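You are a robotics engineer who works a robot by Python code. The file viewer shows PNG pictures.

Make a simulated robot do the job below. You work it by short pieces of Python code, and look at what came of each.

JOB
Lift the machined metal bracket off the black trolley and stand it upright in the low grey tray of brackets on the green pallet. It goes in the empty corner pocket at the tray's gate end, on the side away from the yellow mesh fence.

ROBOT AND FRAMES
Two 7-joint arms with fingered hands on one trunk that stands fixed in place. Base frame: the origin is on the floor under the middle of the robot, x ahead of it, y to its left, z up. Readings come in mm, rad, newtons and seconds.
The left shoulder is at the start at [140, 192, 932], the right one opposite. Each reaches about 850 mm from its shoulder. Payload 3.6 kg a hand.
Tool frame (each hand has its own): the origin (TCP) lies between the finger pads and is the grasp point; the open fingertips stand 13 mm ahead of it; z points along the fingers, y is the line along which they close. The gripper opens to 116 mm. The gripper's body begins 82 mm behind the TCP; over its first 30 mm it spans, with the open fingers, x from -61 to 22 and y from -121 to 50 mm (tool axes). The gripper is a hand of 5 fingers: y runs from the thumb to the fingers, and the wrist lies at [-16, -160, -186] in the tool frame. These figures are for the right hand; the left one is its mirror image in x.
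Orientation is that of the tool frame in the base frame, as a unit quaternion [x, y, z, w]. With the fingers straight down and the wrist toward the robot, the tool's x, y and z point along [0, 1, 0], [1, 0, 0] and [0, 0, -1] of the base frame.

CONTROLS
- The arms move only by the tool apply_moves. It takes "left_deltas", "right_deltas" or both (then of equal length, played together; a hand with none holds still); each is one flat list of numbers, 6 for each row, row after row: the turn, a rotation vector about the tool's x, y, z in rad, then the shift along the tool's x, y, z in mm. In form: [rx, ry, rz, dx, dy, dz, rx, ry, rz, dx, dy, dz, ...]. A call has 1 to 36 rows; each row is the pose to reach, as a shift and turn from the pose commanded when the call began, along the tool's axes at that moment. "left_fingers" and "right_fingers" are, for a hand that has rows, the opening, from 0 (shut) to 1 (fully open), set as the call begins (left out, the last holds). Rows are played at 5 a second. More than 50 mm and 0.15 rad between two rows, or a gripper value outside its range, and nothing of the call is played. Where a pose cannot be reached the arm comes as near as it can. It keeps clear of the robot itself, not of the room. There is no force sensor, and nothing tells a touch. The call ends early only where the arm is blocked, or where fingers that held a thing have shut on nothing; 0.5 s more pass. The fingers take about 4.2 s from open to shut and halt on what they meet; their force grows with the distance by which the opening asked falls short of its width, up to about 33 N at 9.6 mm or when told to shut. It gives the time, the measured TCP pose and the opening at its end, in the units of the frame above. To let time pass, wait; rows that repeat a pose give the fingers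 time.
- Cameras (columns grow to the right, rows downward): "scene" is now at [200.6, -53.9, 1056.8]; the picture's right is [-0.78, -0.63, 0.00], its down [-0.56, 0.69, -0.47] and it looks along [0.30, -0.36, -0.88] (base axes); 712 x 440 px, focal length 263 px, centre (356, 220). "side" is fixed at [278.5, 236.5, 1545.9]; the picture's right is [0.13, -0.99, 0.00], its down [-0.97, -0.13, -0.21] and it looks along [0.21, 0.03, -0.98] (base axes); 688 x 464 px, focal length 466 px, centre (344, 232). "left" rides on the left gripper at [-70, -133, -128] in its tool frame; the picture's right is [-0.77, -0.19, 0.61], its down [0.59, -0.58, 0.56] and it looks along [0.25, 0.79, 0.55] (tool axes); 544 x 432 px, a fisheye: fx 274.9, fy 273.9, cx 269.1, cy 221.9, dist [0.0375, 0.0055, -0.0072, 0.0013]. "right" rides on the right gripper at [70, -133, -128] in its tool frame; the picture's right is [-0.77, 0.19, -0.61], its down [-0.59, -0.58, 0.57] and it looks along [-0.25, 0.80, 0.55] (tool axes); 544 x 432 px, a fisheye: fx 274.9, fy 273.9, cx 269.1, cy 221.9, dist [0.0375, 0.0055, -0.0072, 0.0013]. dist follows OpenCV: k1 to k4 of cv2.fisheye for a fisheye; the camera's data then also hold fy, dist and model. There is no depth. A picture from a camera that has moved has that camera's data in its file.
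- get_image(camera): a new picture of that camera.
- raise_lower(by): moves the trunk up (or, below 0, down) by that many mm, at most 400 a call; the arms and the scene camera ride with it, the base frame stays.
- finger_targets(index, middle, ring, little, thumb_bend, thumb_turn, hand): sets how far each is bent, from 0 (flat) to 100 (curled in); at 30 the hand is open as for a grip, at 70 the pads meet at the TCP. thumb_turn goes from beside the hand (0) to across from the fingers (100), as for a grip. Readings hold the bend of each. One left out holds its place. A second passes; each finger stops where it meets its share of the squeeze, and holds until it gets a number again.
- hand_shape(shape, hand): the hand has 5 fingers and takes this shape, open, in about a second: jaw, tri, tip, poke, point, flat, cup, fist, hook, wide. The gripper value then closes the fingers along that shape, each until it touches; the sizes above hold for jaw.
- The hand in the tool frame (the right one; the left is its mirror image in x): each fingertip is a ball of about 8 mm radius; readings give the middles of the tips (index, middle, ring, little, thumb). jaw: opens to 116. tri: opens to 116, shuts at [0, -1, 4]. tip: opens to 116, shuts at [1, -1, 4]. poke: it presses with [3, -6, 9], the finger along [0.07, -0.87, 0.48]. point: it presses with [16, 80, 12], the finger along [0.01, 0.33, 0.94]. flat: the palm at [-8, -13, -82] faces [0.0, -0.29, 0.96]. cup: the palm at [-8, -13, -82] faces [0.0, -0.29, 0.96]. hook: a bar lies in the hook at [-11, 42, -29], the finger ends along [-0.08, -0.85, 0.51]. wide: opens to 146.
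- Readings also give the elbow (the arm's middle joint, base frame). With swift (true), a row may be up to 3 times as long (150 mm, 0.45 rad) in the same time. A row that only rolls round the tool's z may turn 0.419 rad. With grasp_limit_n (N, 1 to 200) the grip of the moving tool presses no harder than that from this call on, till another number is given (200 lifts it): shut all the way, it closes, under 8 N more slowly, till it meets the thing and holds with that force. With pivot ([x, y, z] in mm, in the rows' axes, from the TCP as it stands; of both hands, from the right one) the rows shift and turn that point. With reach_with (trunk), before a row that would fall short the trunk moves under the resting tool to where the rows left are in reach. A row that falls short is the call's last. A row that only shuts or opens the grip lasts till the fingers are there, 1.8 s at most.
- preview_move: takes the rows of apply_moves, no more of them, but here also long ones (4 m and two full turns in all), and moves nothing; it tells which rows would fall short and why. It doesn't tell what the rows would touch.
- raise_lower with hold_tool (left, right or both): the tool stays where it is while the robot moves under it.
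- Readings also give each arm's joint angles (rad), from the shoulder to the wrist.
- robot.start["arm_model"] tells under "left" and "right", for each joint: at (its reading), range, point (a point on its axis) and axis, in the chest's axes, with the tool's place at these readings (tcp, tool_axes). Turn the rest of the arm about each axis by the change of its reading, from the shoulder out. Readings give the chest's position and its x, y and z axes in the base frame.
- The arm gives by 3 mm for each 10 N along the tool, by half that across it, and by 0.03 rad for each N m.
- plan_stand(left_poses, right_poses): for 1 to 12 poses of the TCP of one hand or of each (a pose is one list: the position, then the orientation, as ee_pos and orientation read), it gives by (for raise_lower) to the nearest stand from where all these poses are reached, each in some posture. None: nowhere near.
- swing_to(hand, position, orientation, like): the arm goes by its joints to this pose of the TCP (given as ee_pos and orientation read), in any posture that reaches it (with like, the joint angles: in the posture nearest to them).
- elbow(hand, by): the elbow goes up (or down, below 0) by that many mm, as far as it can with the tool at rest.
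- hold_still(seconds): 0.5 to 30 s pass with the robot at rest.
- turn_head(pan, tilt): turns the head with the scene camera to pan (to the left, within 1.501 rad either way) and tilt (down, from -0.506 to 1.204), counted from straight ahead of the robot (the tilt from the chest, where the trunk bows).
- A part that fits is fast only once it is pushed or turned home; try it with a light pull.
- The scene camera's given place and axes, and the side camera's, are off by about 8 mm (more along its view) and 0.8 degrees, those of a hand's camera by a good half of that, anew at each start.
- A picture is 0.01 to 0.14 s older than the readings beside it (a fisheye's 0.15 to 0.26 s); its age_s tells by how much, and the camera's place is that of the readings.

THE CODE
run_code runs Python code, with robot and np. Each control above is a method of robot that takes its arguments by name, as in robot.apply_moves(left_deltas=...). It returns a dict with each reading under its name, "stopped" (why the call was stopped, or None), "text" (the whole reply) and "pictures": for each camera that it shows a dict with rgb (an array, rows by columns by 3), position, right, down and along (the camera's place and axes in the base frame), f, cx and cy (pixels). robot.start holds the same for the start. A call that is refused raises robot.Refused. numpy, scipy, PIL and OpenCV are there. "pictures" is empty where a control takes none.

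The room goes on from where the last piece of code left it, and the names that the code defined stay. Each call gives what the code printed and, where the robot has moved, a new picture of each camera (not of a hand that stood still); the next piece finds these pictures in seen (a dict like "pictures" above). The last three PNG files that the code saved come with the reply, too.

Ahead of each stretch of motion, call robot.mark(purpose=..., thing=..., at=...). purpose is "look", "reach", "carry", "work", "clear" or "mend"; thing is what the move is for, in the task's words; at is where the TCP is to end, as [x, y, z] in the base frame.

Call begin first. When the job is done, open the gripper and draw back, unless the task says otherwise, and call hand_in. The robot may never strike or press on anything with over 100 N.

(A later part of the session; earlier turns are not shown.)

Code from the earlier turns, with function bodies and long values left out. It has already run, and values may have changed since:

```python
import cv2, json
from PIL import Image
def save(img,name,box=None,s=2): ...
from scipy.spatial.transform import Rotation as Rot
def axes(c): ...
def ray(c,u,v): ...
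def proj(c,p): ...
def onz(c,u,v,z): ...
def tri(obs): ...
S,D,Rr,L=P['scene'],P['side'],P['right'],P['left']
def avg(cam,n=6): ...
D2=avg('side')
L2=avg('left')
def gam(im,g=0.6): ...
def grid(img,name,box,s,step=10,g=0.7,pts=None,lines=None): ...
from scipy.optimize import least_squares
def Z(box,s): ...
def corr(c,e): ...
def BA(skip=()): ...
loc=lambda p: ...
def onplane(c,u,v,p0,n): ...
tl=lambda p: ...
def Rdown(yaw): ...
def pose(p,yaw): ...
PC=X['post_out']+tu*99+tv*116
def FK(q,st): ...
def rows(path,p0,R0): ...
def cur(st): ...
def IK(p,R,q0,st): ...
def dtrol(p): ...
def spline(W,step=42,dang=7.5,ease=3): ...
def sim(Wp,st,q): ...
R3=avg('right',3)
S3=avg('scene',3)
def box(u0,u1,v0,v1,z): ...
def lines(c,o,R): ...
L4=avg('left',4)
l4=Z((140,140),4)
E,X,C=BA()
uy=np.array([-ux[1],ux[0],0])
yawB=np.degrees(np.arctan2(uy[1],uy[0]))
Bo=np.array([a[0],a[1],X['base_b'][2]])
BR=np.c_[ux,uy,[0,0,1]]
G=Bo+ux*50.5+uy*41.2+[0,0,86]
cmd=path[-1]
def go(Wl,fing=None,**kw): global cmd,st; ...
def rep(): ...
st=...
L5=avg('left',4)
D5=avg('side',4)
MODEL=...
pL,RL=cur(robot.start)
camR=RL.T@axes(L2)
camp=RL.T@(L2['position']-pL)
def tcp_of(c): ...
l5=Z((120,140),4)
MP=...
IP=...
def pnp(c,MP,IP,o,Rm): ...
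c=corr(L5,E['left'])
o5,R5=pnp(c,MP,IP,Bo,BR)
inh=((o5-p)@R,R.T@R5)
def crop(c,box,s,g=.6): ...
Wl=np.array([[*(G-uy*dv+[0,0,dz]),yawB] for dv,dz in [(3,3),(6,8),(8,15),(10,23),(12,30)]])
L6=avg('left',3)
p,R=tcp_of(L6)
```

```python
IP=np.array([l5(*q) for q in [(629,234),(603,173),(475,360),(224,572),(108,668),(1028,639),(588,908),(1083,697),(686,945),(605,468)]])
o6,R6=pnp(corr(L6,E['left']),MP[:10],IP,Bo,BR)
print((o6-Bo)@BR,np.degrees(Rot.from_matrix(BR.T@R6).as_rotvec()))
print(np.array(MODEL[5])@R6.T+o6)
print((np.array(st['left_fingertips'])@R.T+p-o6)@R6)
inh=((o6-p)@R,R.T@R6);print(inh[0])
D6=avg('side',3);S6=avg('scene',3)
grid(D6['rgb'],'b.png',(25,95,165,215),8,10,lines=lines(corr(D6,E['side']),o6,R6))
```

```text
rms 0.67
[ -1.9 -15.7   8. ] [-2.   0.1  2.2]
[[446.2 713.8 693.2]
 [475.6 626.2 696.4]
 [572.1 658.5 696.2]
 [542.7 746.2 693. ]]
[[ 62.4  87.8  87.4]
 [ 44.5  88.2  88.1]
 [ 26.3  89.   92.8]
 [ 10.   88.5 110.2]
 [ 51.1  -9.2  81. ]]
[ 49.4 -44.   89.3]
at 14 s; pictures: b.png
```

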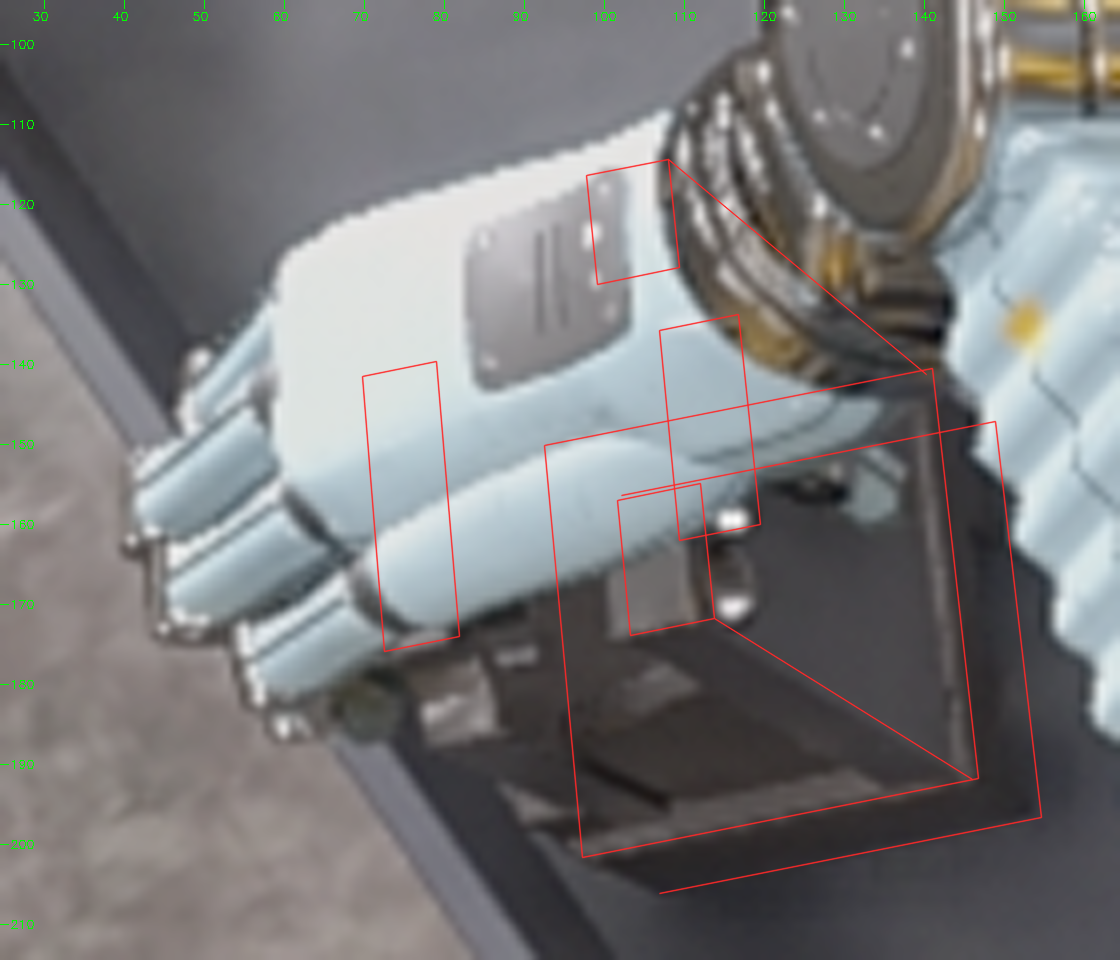

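```python
robot.mark(purpose="carry",thing="machined metal bracket",at=PC.round().tolist())
go(spline([[*cmd[0],yawB],[519,668,855,103.5],[533,600,895,93]],step=26,dang=5,ease=2))
L7=avg('left',3);p,R=tcp_of(L7);print(p,cmd[0],np.degrees(Rot.from_matrix(cmd[1].T@R).as_rotvec()))
grid(L7['rgb'],'a.png',(120,140,420,400),4,20,lines=lines(corr(L7,E['left']),p+R@inh[0],R@inh[1]))
W=spline([[*cmd[0],93],[565,350,897,48],[555,100,890,2],[515,-60,830,-32],[490,-125,725,-47.2]],step=34,dang=6,ease=3)
print(len(W));q=sim(W[1::3],st,st['left_joint angles'])
```

```text
{'stopped': 'stopped in row 3 (left hand): the held thing left the tool; the commanded pose is now the measured one', 'time': 15.5, 'left_ee_pos': [516.6, 674.8, 840.2], 'left_orientation': [-0.128, 0.992, 0.001, 0.0], 'left_gripper_width': 18.8, 'left_shape': 'jaw', 'left_bend': [68.0, 63.0, 52.0, 51.0, 61.0, 100.0], 'left_fingertips': [[-8.9, 10.5, 5.1], [10.3, 17.9, 5.0], [28.2, 34.6, -0.7], [43.6, 39.1, -17.6], [0.3, -15.0, 3.1]], 'left_joint angles': [0.908, 0.688, 0.527, 0.843, -0.654, -1.536, 1.173], 'left_elbow': [301.3, 362.8, 980.5], "left joints allow a turn about the tool's z of": [1.92, -0.175], 'chest position': [44.9, -0.3, 1119.4]}
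[517.3 674.  839.7] [533. 600. 895.] [ -0.3   0.  -11.8]
28
[538. 575. 896.  89.] err 0.0 elbow [285. 333. 931.] clr 197 [0.79, 0.55, 0.44, 1.41, -0.56, -1.78, 0.88]
[554. 485. 897.  72.] err 0.0 elbow [269. 307. 899.] clr 181 [0.71, 0.44, 0.34, 1.71, -0.48, -1.84, 0.74]
[564. 387. 897.  55.] err 0.0 elbow [256. 281. 877.] clr 180 [0.66, 0.35, 0.21, 1.93, -0.38, -1.87, 0.62]
[564. 289. 897.  37.] err 0.0 elbow [246. 257. 863.] clr 188 [0.62, 0.28, 0.08, 2.09, -0.28, -1.89, 0.53]
[561. 191. 894.  19.] err 0.0 elbow [241. 232. 855.] clr 200 [0.61, 0.21, -0.06, 2.17, -0.18, -1.86, 0.45]
[555.  98. 890.   2.] err 0.0 elbow [241. 210. 852.] clr 212 [0.62, 0.15, -0.18, 2.18, -0.07, -1.8, 0.37]
[538.  12. 870. -16.] err 0.0 elbow [231. 195. 846.] clr 224 [0.6, 0.1, -0.3, 2.14, 0.06, -1.68, 0.26]
[512. -68. 824. -34.] err 0.0 elbow [214. 188. 837.] clr 236 [0.55, 0.08, -0.43, 2.03, 0.2, -1.48, 0.13]
[ 494. -116.  748.  -45.] err 0.0 elbow [194. 190. 828.] clr 244 [0.48, 0.09, -0.54, 1.84, 0.28, -1.21, -0.01]
at 16 s; pictures: scene, left, side, a.png
```

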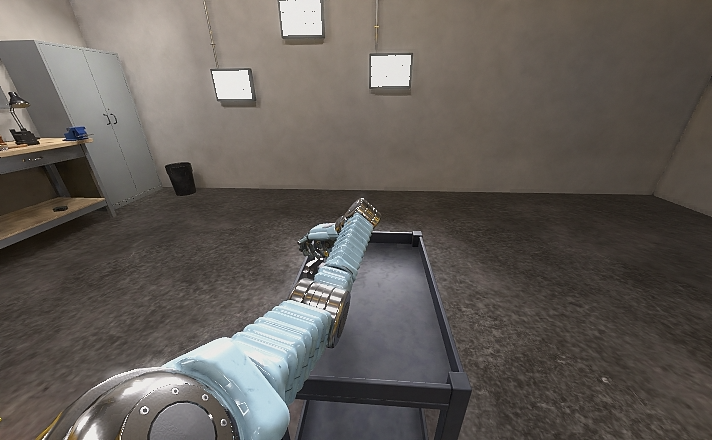

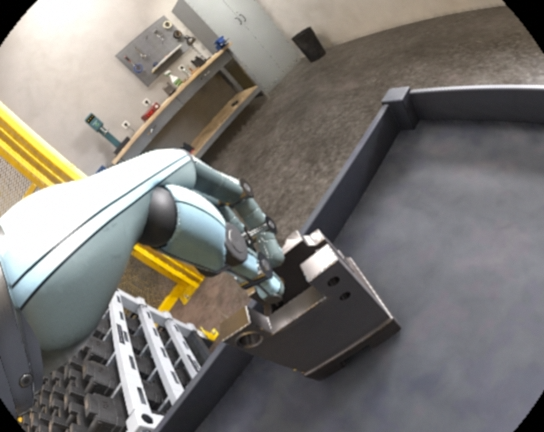

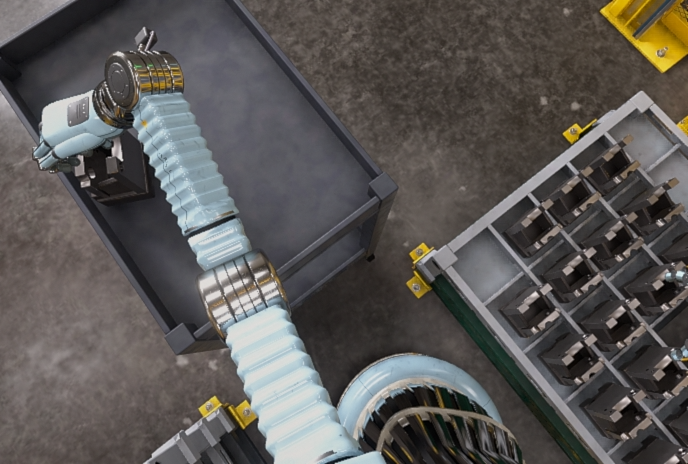

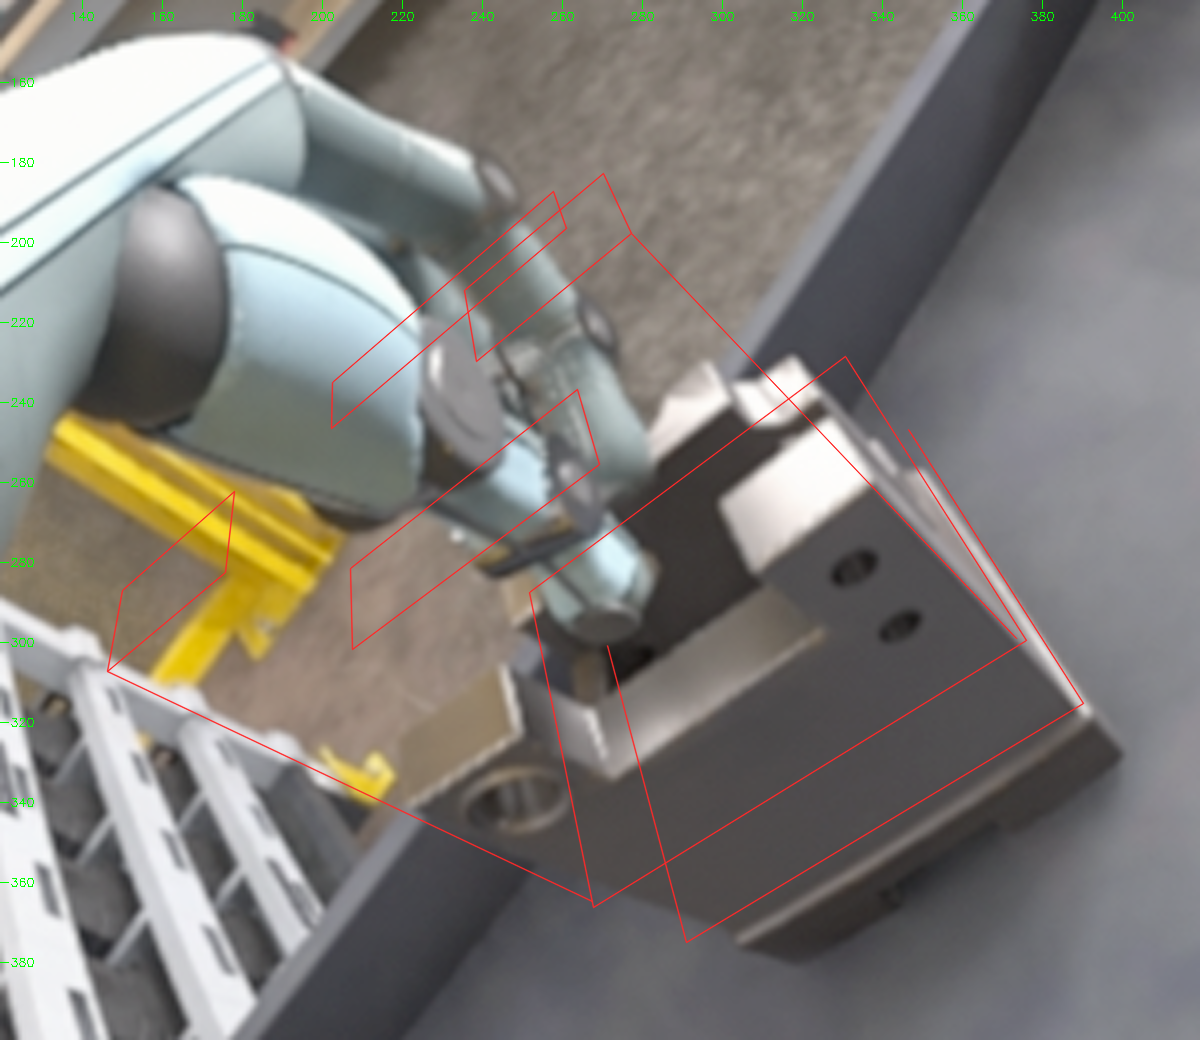

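```python
print(st['text'])
cmd=cur(st)
IP7=np.array([l5(*q) for q in [(869,479),(831,418),(755,571),(521,732),(404,809),(1092,713),(737,942),(1123,755),(796,965),(830,632),(713,360)]])
o7,R7=pnp(corr(L7,E['left']),MP,IP7,Bo,BR)
print((o7-Bo)@BR,np.degrees(Rot.from_matrix(BR.T@R7).as_rotvec()))
D7=avg('side',4);S7=avg('scene',3)
grid(D7['rgb'],'a.png',(25,95,165,215),8,10,lines=lines(corr(D7,E['side']),o7,R7))
c4=corr(L4,E['left']);lp=Z((360,40),8)
PP=np.array([onz(c4,*lp(*q),745) for q in [(452,655),(285,657),(345,538),(507,532),(452,655)]]);print(PP)
ims=[]
for Lx in (L5,L6,L7):
    grid(Lx['rgb'],'t.png',(360,35,430,135),6,10,lines=[proj(corr(Lx,E['left']),PP)]);ims.append(np.array(Image.open('t.png')))
Image.fromarray(np.hstack(ims)).save('b.png')
grid(R3['rgb'],'c.png',(50,210,220,400),6,10,g=.55)
```

```text
time: 15.5
left_ee_pos: [516.6, 674.8, 840.2]
left_orientation: [-0.128, 0.992, 0.001, 0.0]
left_gripper_width: 18.8
left_shape: jaw
left_bend: [68.0, 63.0, 52.0, 51.0, 61.0, 100.0]
left_fingertips: [[-8.9, 10.5, 5.1], [10.3, 17.9, 5.0], [28.2, 34.6, -0.7], [43.6, 39.1, -17.6], [0.3, -15.0, 3.1]]
left_joint angles: [0.908, 0.688, 0.527, 0.843, -0.654, -1.536, 1.173]
left_elbow: [301.3, 362.8, 980.5]
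right_ee_pos: [373.6, -325.4, 732.8]
right_orientation: [0.707, 0.707, -0.001, -0.001]
right_gripper_width: 116.0
right_shape: jaw
right_bend: [30.0, 30.0, 30.0, 30.0, 30.0, 98.0]
right_fingertips: [[9.2, 65.5, 4.5], [-10.1, 66.1, 5.1], [-27.4, 65.8, -0.2], [-42.9, 65.7, -19.9], [-0.2, -67.8, 4.3]]
right_joint angles: [-0.449, 0.757, 0.127, 2.311, 0.452, -0.824, 0.394]
right_elbow: [-67.1, -402.3, 926.0]
left joints allow a turn about the tool's z of: [1.92, -0.175]
trunk travel left (down, up): [-312.0, 450.0]
chest position: [44.9, -0.3, 1119.4]
chest axes: [[0.9889, 0.0003, -0.1488], [-0.0003, 1.0, -0.0002], [0.1488, 0.0002, 0.9889]]
head pan, tilt: [0.848, 0.452]
stopped in row 3 (left hand): the held thing left the tool; the commanded pose is now the measured one
rms 0.88
[ -1.8 -18.3  -0.1] [0.2 0.6 2.9]
[[ 694.6  963.2  745. ]
 [ 666.8  991.1  745. ]
 [ 694.1 1022.6  745. ]
 [ 721.9  994.1  745. ]
 [ 694.6  963.2  745. ]]
at 17 s; pictures: t.png, b.png, c.png
```

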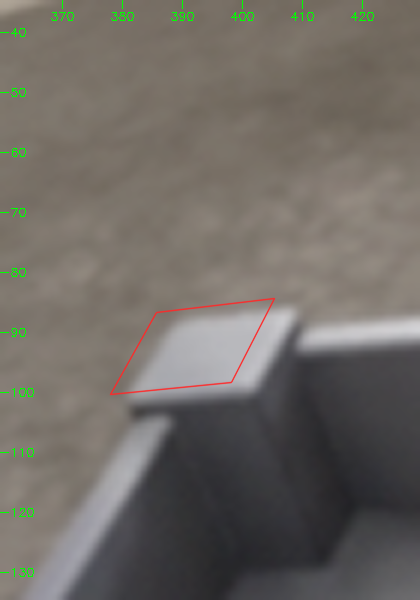

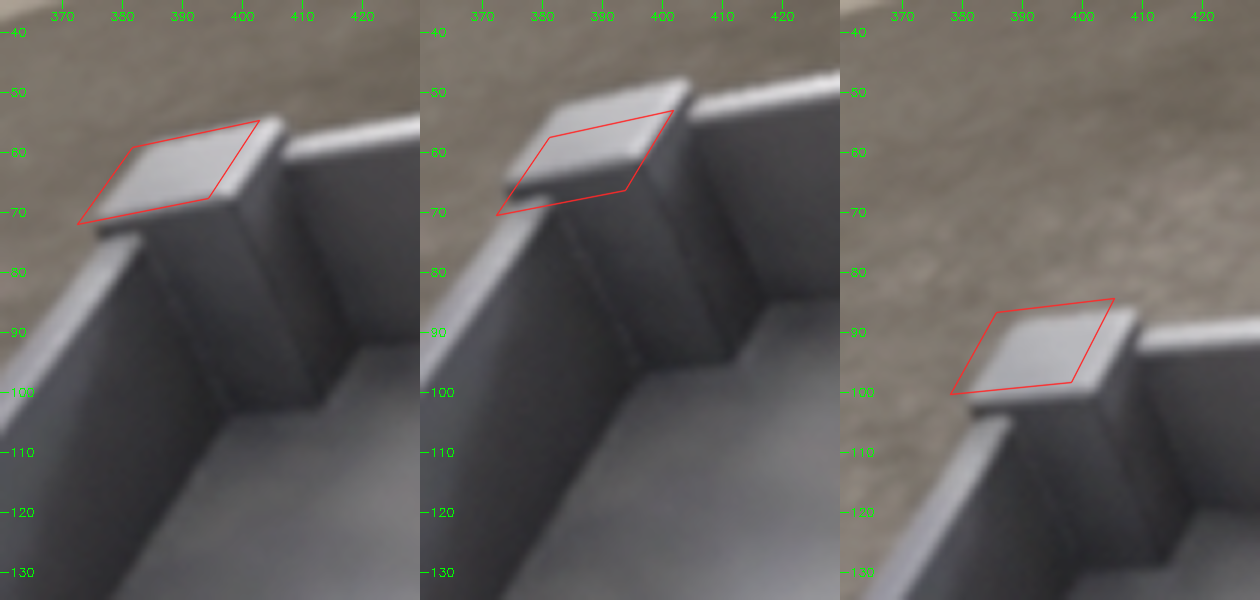

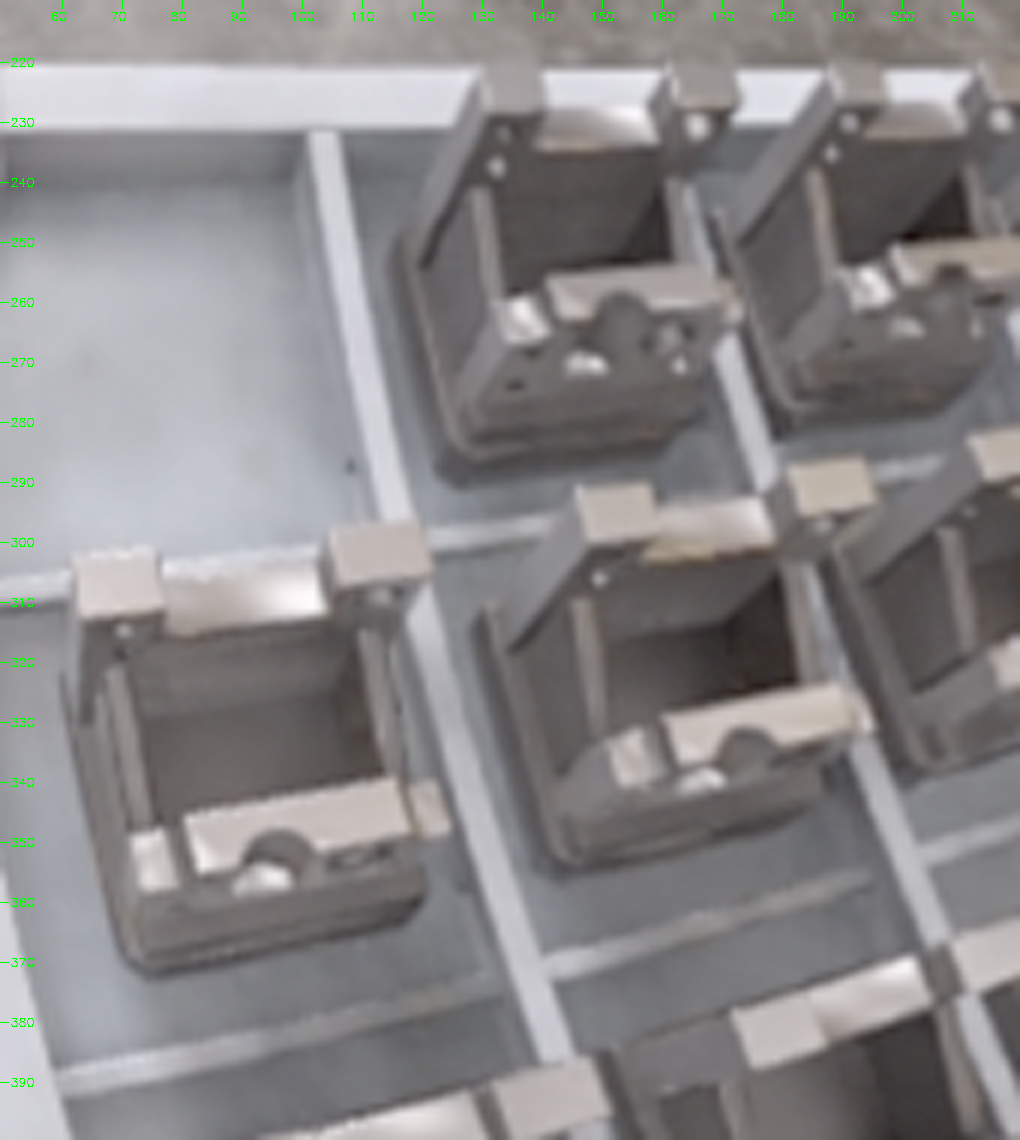

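```python
def gray(c): return cv2.createCLAHE(3,(6,6)).apply(cv2.cvtColor(c['rgb'],cv2.COLOR_RGB2GRAY))
def track(A,B,pts,guess):
    n,ok,_=cv2.calcOpticalFlowPyrLK(gray(A),gray(B),np.float32(pts)[:,None],np.float32(guess)[:,None],winSize=(17,17),maxLevel=1,flags=cv2.OPTFLOW_USE_INITIAL_FLOW);return n[:,0]
c5=corr(L5,E['left'])
def feats(poly,n):
    m=np.zeros((432,544),np.uint8);cv2.fillPoly(m,[np.array(poly)],255);return cv2.goodFeaturesToTrack(gray(L5),n,.02,8,mask=m)[:,0]
f1=feats([(80,110),(160,0),(340,10),(340,70),(200,135)],40);f2=feats([(345,175),(415,115),(535,110),(530,330),(440,420),(300,425),(410,330)],60);f3=feats([(370,50),(410,50),(410,76),(370,76)],4)
P3=np.array([ray(c5,*f)[0]+3500*ray(c5,*f)[1] for f in f1]+[onz(c5,*f,688) for f in f2]+[onz(c5,*f,745) for f in f3]);F=np.vstack([f1,f2,f3])
c6=corr(L6,E['left']);N=track(L5,L6,F,proj(c6,P3)+[0,-4])
s=least_squares(lambda e:(proj(corr(c6,e*[1,1,1,.003,.003,.003]),P3)-N).ravel(),np.zeros(6),loss='cauchy',f_scale=.4)
print(np.median(np.abs(s.fun)),s.fun[-8:])
c6t=corr(c6,s.x*[1,1,1,.003,.003,.003])
print('cam shift',(c6t['position']-c6['position'])@BR,np.degrees(Rot.from_matrix(axes(c6t)@axes(c6).T).as_rotvec())@BR)
o6t,R6t=pnp(c6t,MP[:10],IP,Bo,BR)
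print((o6t-o5)@BR,np.degrees(Rot.from_matrix(R5.T@R6t).as_rotvec()));print(np.array(MODEL[5])@R6t.T+o6t);print(np.array(MODEL[5])@R5.T+o5)
grid(D7['rgb'],'a.png',(25,95,165,215),8,10,lines=lines(corr(D7,E['side']),o7,R7))
grid(L7['rgb'],'b.png',(200,200,420,400),5,10,g=.5)
grid(S3['rgb'],'c.png',(290,240,350,310),14,10,g=.5)
```

```text
Traceback (most recent call last):
  File "code24", line 10, in <module>
    c6=corr(L6,E['left']);N=track(L5,L6,F,proj(c6,P3)+[0,-4])
                            ~~~~~^^^^^^^^^^^^^^^^^^^^^^^^^^^^
  File "code24", line 4, in track
    n,ok,_=cv2.calcOpticalFlowPyrLK(gray(A),gray(B),np.float32(pts)[:,None],np.float32(guess)[:,None],winSize=(17,17),maxLevel=1,flags=cv2.OPTFLOW_USE_INITIAL_FLOW);return n[:,0]
           ~~~~~~~~~~~~~~~~~~~~~~~~^^^^^^^^^^^^^^^^^^^^^^^^^^^^^^^^^^^^^^^^^^^^^^^^^^^^^^^^^^^^^^^^^^^^^^^^^^^^^^^^^^^^^^^^^^^^^^^^^^^^^^^^^^^^^^^^^^^^^^^^^^^^^^^^^
cv2.error: OpenCV(4.12.0) :-1: error: (-5:Bad argument) in function 'calcOpticalFlowPyrLK'
> Overload resolution failed:
>  - Layout of the output array nextPts is incompatible with cv::Mat
>  - Expected Ptr<cv::UMat> for argument 'nextPts'
at 17 s; pictures: none, as the robot has not moved
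```

```python
def track(A,B,pts,guess):
    cc=lambda x:np.ascontiguousarray(x,np.float32).reshape(-1,1,2)
    n,ok,_=cv2.calcOpticalFlowPyrLK(gray(A),gray(B),cc(pts),cc(guess),winSize=(17,17),maxLevel=1,flags=cv2.OPTFLOW_USE_INITIAL_FLOW);return n[:,0]
N=track(L5,L6,F,proj(c6,P3)+[0,-4])
s=least_squares(lambda e:(proj(corr(c6,e*[1,1,1,.003,.003,.003]),P3)-N).ravel(),np.zeros(6),loss='soft_l1',f_scale=.3)
print(np.median(np.abs(s.fun)),s.fun[-8:])
c6t=corr(c6,s.x*[1,1,1,.003,.003,.003])
print('cam shift',(c6t['position']-c6['position'])@BR,np.degrees(Rot.from_matrix(axes(c6t)@axes(c6).T).as_rotvec())@BR)
o6t,R6t=pnp(c6t,MP[:10],IP,Bo,BR)
print((o6t-o5)@BR,np.degrees(Rot.from_matrix(R5.T@R6t).as_rotvec()));print(np.array(MODEL[5])@R6t.T+o6t);print(np.array(MODEL[5])@R5.T+o5)
grid(D7['rgb'],'a.png',(25,95,165,215),8,10,lines=lines(corr(D7,E['side']),o7,R7))
grid(L7['rgb'],'b.png',(200,200,420,400),5,10,g=.5)
grid(S3['rgb'],'c.png',(290,240,350,310),14,10,g=.5)
```

```text
0.37132957093282926 [-0.1 -0.2 -0.  -0.2  0.2 -0.4 -0.2 -0. ]
cam shift [-1.5  0.8 -6.4] [-0.1  0.3 -0.1]
rms 0.67
[-2.8 -9.7  2.1] [-2.  -0.   1.5]
[[443.8 713.6 687.1]
 [473.1 626.  690.4]
 [569.6 658.2 689.7]
 [540.3 745.9 686.4]]
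[[445.9 724.5 688.2]
 [473.  636.  688.2]
 [570.3 665.8 687.6]
 [543.3 754.2 687.5]]
at 17 s; pictures: a.png, b.png, c.png
```

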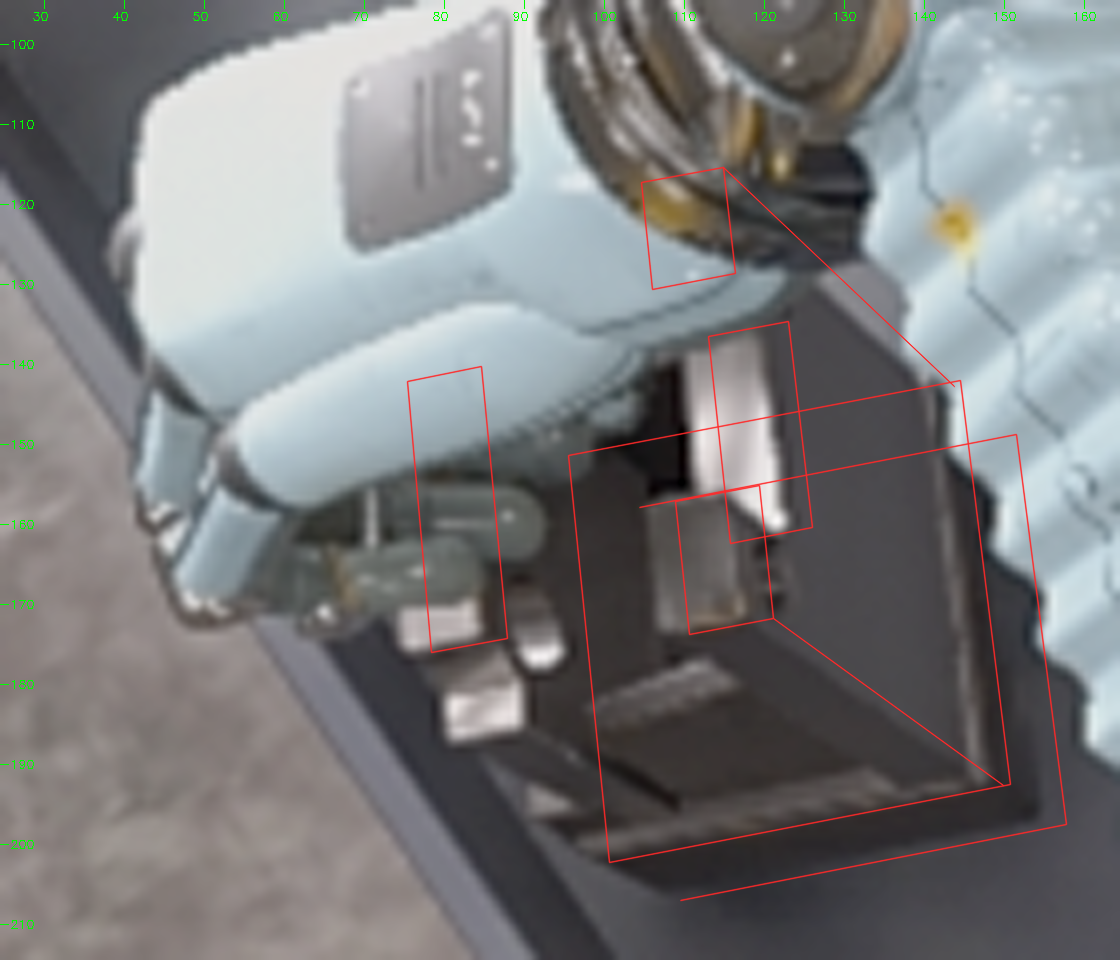

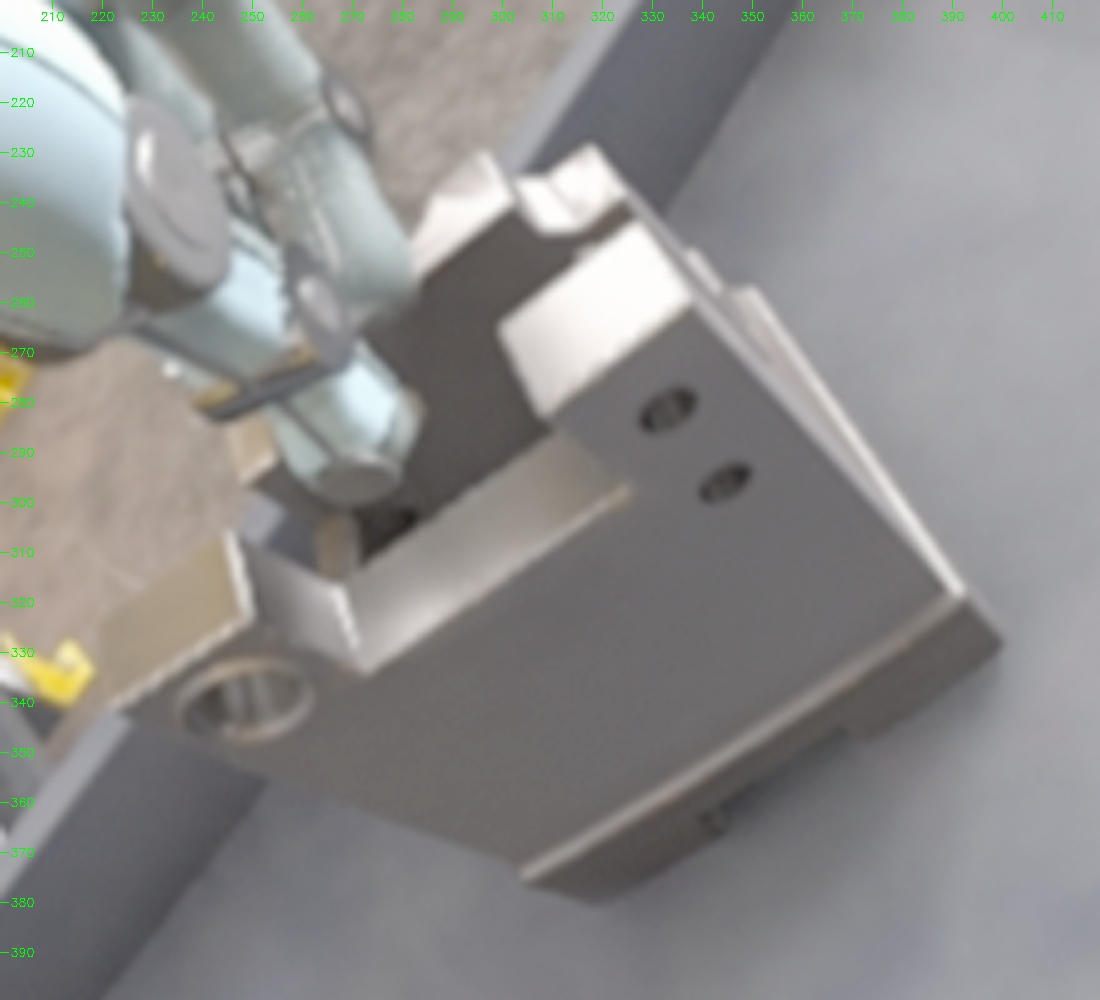

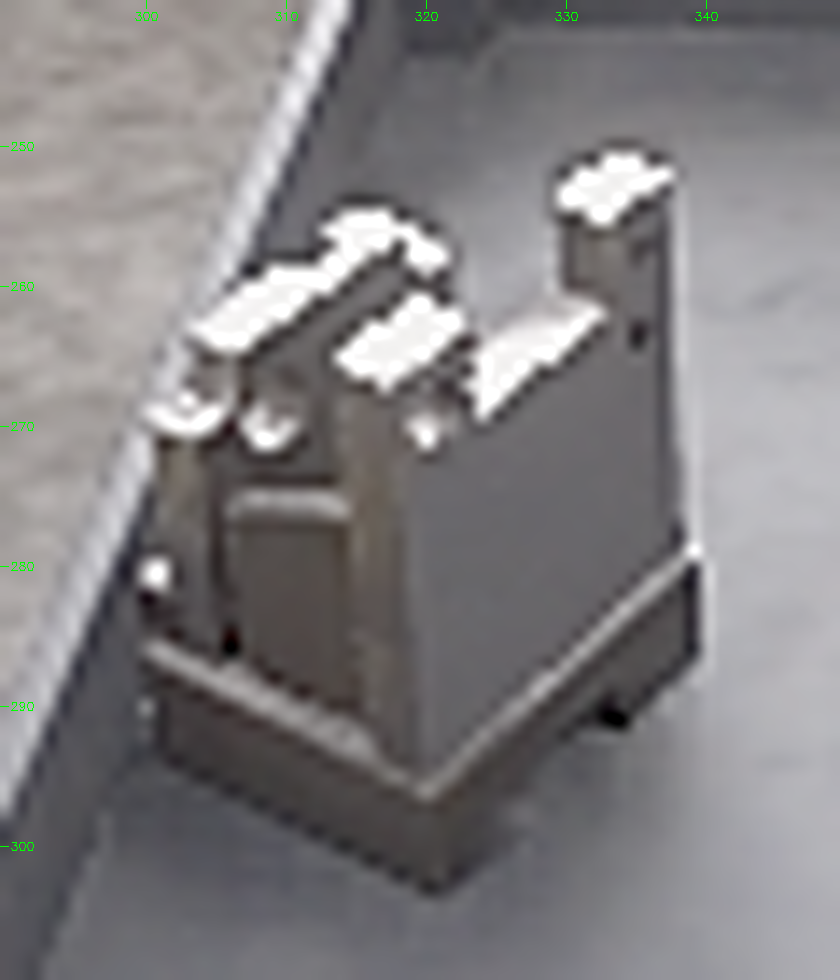

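```python
def toolpt(Lx,uv,x):
    p,R=tcp_of(Lx);w=onplane(corr(Lx,E['left']),*uv,p+R[:,0]*x,R[:,0]);return (w-p)@R
for nm,Lx,f,m,i_,t in [('open',L4,l4,(398,555),(551,768),(583,860)),('grip',L5,l5,(476,515),(630,668),(655,757)),('pull',L6,l5,(481,500),(632,648),(655,737)),('shut',L7,l5,(462,395),(573,483),(597,588))]:
    for xm,xi in ((-15,-11),(-12,-9)):
        print(nm,toolpt(Lx,f(*m),xm),toolpt(Lx,f(*i_),xi),toolpt(Lx,f(*t),0))
for nm,Lx,f,pip,dip,tp in [('open',L4,l4,(355,125),(440,200),(487,291)),('shut',L7,l5,(495,185),(595,325),(612,465))]:
    print('index',nm,toolpt(Lx,f(*pip),-22),toolpt(Lx,f(*dip),-19),toolpt(Lx,f(*tp),-9.5))
p,R=tcp_of(L7);print((p-o7)@R7)
L7b=avg('left',2);p,R=tcp_of(L7b);print(p)
grid(L7b['rgb'],'a.png',(120,140,420,400),4,20,lines=lines(corr(L7b,E['left']),o7,R7))
grid(S['rgb'],'b.png',(0,220,160,330),7,10)
grid(S['rgb'],'c.png',(335,145,445,235),9,10)
```

```text
open [-15.  -53.7 -49.6] [-11.  -69.1 -20.2] [  0.  -71.    1.3]
open [-12.  -49.2 -45.6] [ -9.  -66.8 -16.8] [  0.  -71.    1.3]
grip [-15.  -46.9 -48.9] [-11.  -50.6 -14.2] [ -0.  -51.6   6.6]
grip [-12.  -41.9 -44.9] [ -9.  -47.7 -10.5] [ -0.  -51.6   6.6]
pull [-15.  -43.3 -47.5] [-11.  -46.1 -12.1] [ -0.  -47.2   8.2]
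pull [-12.  -38.2 -43.4] [ -9.  -43.1  -8.4] [ -0.  -47.2   8.2]
shut [-15.  -23.7 -48.4] [-11.  -15.7 -17.3] [  0.  -19.5   1.7]
shut [-12.  -17.6 -44.3] [ -9.  -11.7 -13.8] [  0.  -19.5   1.7]
index open [-22.   39.7 -55.7] [-19.   54.4 -26. ] [-9.5 61.8  2.8]
index shut [-22.   38.6 -39.6] [-19.   27.2  -9.2] [-9.5  2.9  0.7]
[ 53.5  33.3 152. ]
[517.7 673.9 839.8]
at 17 s; pictures: a.png, b.png, c.png
```

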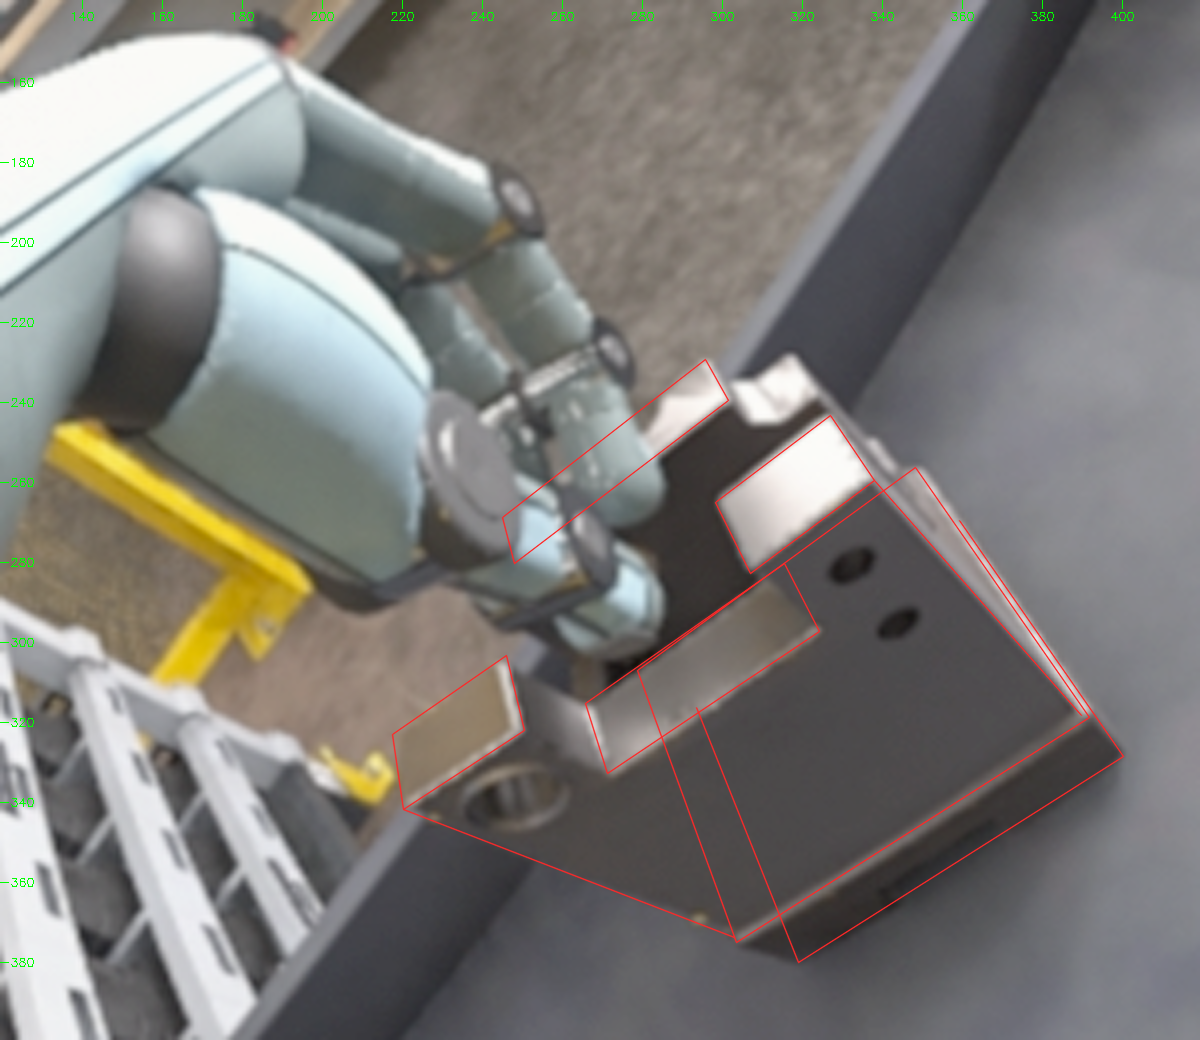

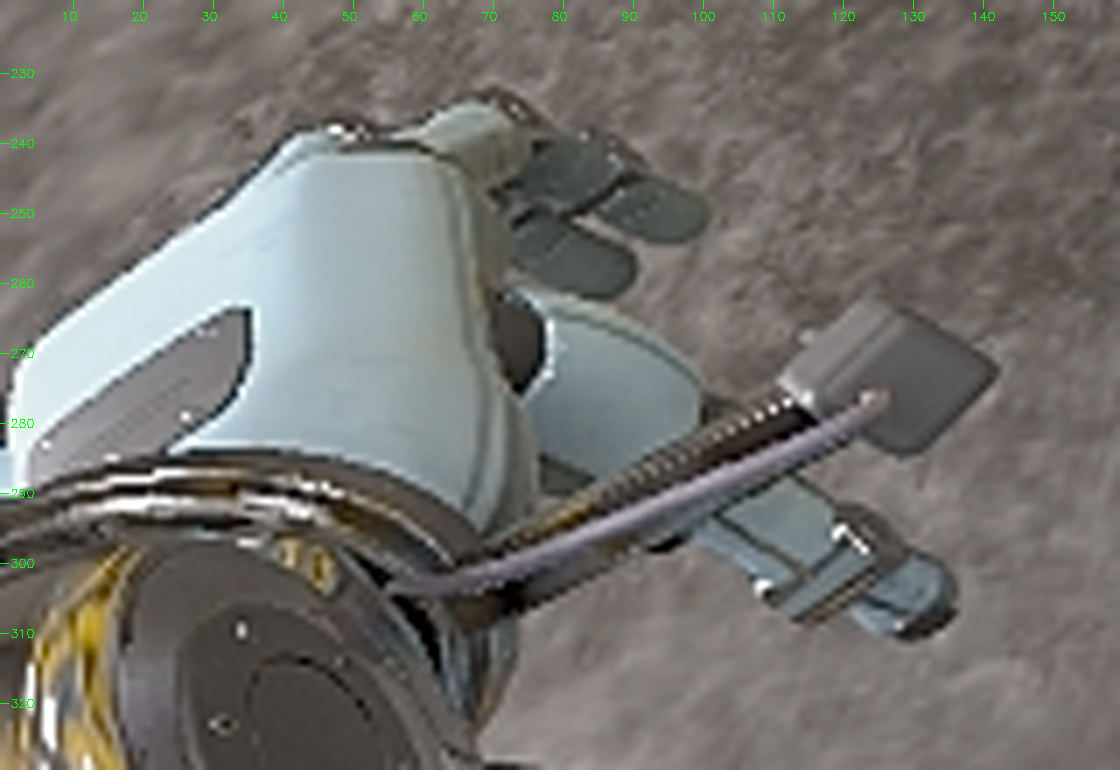

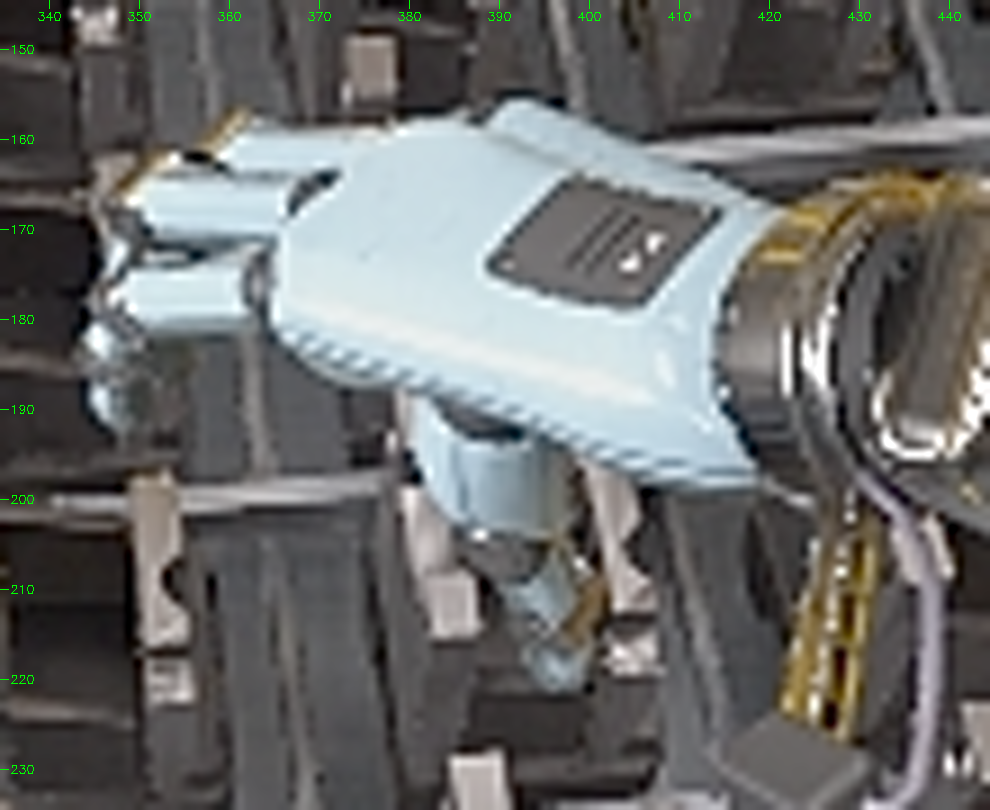

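```python
G2=o7+R7@np.array([51.5,40.3,0]);G2[2]=688.2+104.5;yawB=108.8
robot.mark(purpose="mend",thing="machined metal bracket",at=G2.round().tolist())
st=robot.hand_shape(shape='jaw',hand='left');rep()
if st['left_gripper_width']>110:
    go(spline([[*cmd[0],104.7],[G2[0],G2[1],822,yawB],[*G2,yawB]],step=16,dang=3,ease=1),fing=1.0)
L8=avg('left',3);p,R=tcp_of(L8);print(p,G2)
grid(L8['rgb'],'a.png',(120,140,420,400),4,20,lines=lines(corr(L8,E['left']),o7,R7))
```

```text
{'stopped': None, 'time': 17.4, 'left_ee_pos': [516.9, 674.5, 840.6], 'left_orientation': [-0.127, 0.992, 0.001, -0.001], 'left_gripper_width': 105.4, 'left_shape': 'jaw', 'left_bend': [32.0, 31.0, 32.0, 29.0, 37.0, 98.0], 'left_fingertips': [[-9.5, 63.1, 5.0], [10.3, 63.9, 4.8], [28.0, 64.1, 0.1], [44.4, 66.3, -20.2], [0.0, -61.9, 5.2]], 'left_joint angles': [0.908, 0.688, 0.527, 0.843, -0.654, -1.536, 1.171], 'left_elbow': [301.3, 362.8, 980.5], 'chest position': [44.9, -0.4, 1119.4]}
[517.5 674.  839.9] [511.3 680.1 792.7]
at 18 s; pictures: scene, left, side, a.png
```

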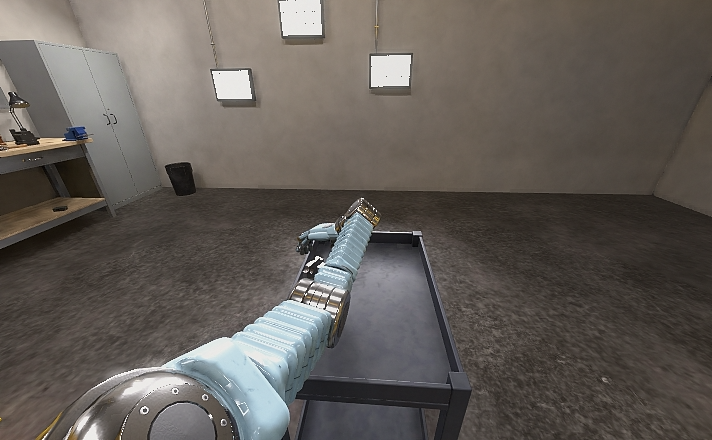

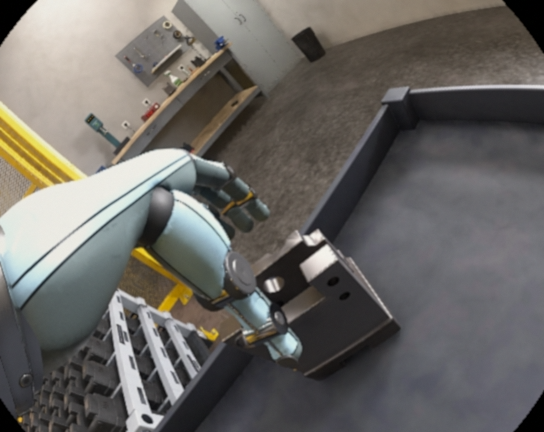

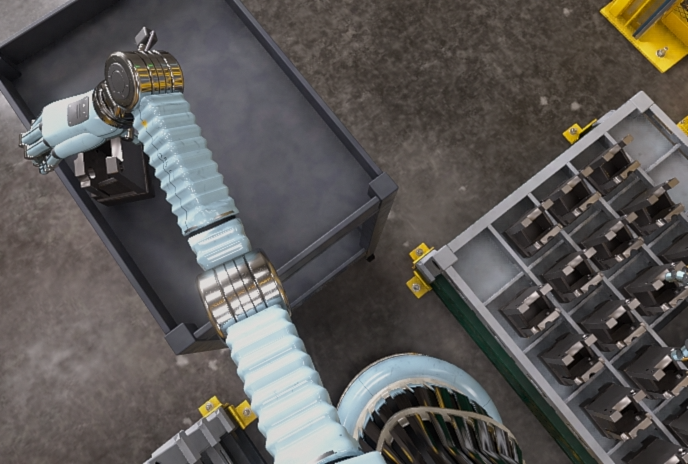

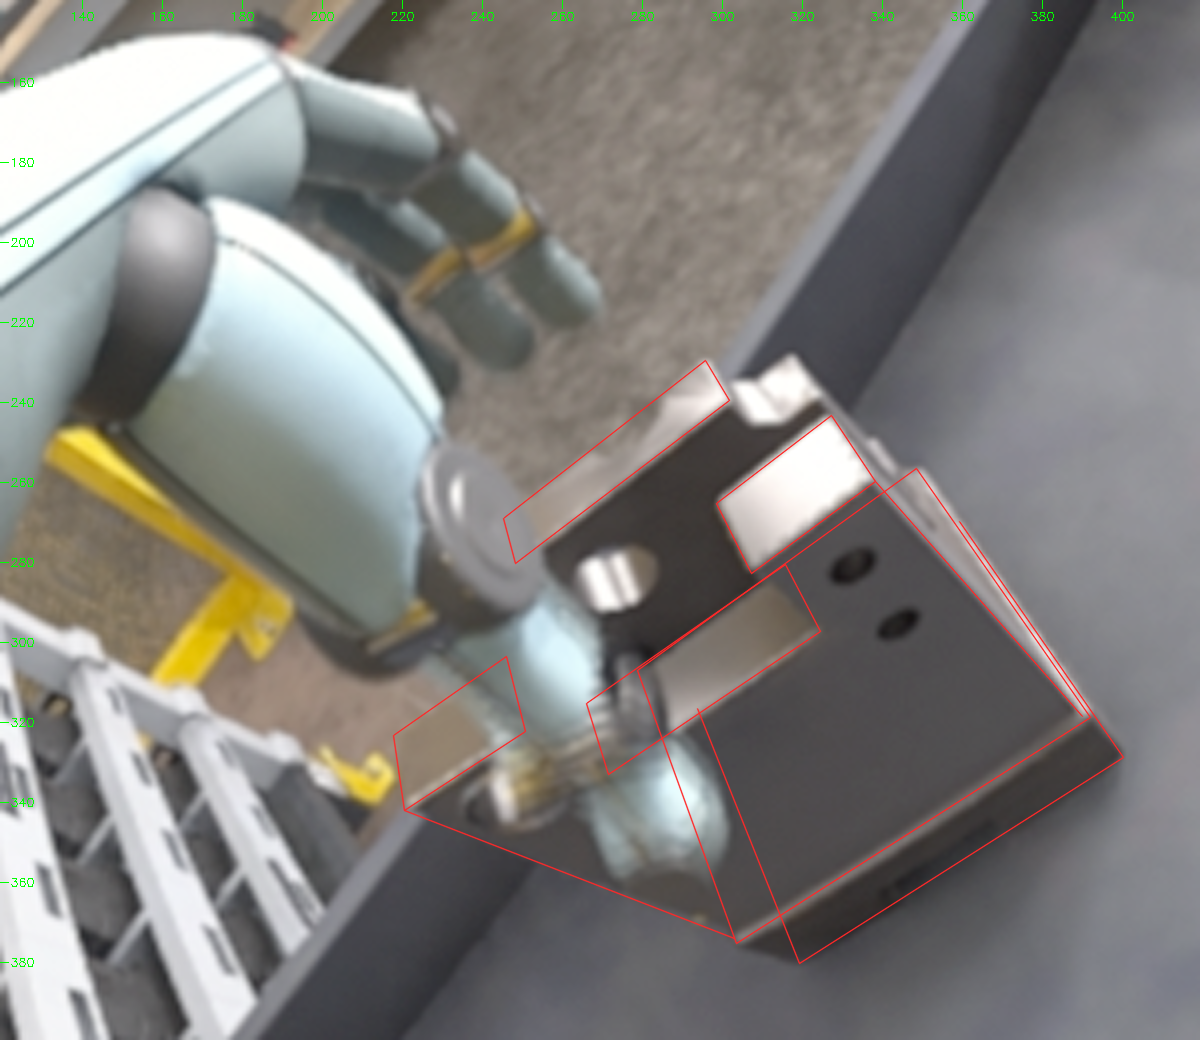

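```python
robot.mark(purpose="mend",thing="machined metal bracket",at=G2.round().tolist())
go(spline([[*cmd[0],104.7],[G2[0],G2[1],822,yawB],[*G2,yawB]],step=16,dang=3,ease=1),fing=1.0)
avg('left',2);L8=avg('left',3);p,R=tcp_of(L8);print(p,G2)
grid(L8['rgb'],'a.png',(120,140,420,400),4,20,lines=lines(corr(L8,E['left']),o7,R7))
```

```text
{'stopped': None, 'time': 19.3, 'left_ee_pos': [510.1, 678.3, 791.8], 'left_orientation': [-0.161, 0.987, 0.001, -0.001], 'left_gripper_width': 115.6, 'left_shape': 'jaw', 'left_bend': [30.0, 30.0, 30.0, 31.0, 26.0, 98.0], 'left_fingertips': [[-9.0, 65.8, 5.4], [9.9, 65.5, 5.3], [27.9, 66.2, 0.1], [43.5, 64.9, -18.9], [0.6, -66.6, 3.6]], 'left_joint angles': [0.937, 0.695, 0.52, 0.621, -0.688, -1.435, 1.342], 'left_elbow': [311.0, 362.1, 984.9], "left joints allow a turn about the tool's z of": [1.92, 0.0], 'chest position': [44.9, -0.4, 1119.4]}
[510.8 678.3 790.5] [511.3 680.1 792.7]
at 19 s; pictures: scene, left, side, a.png
```

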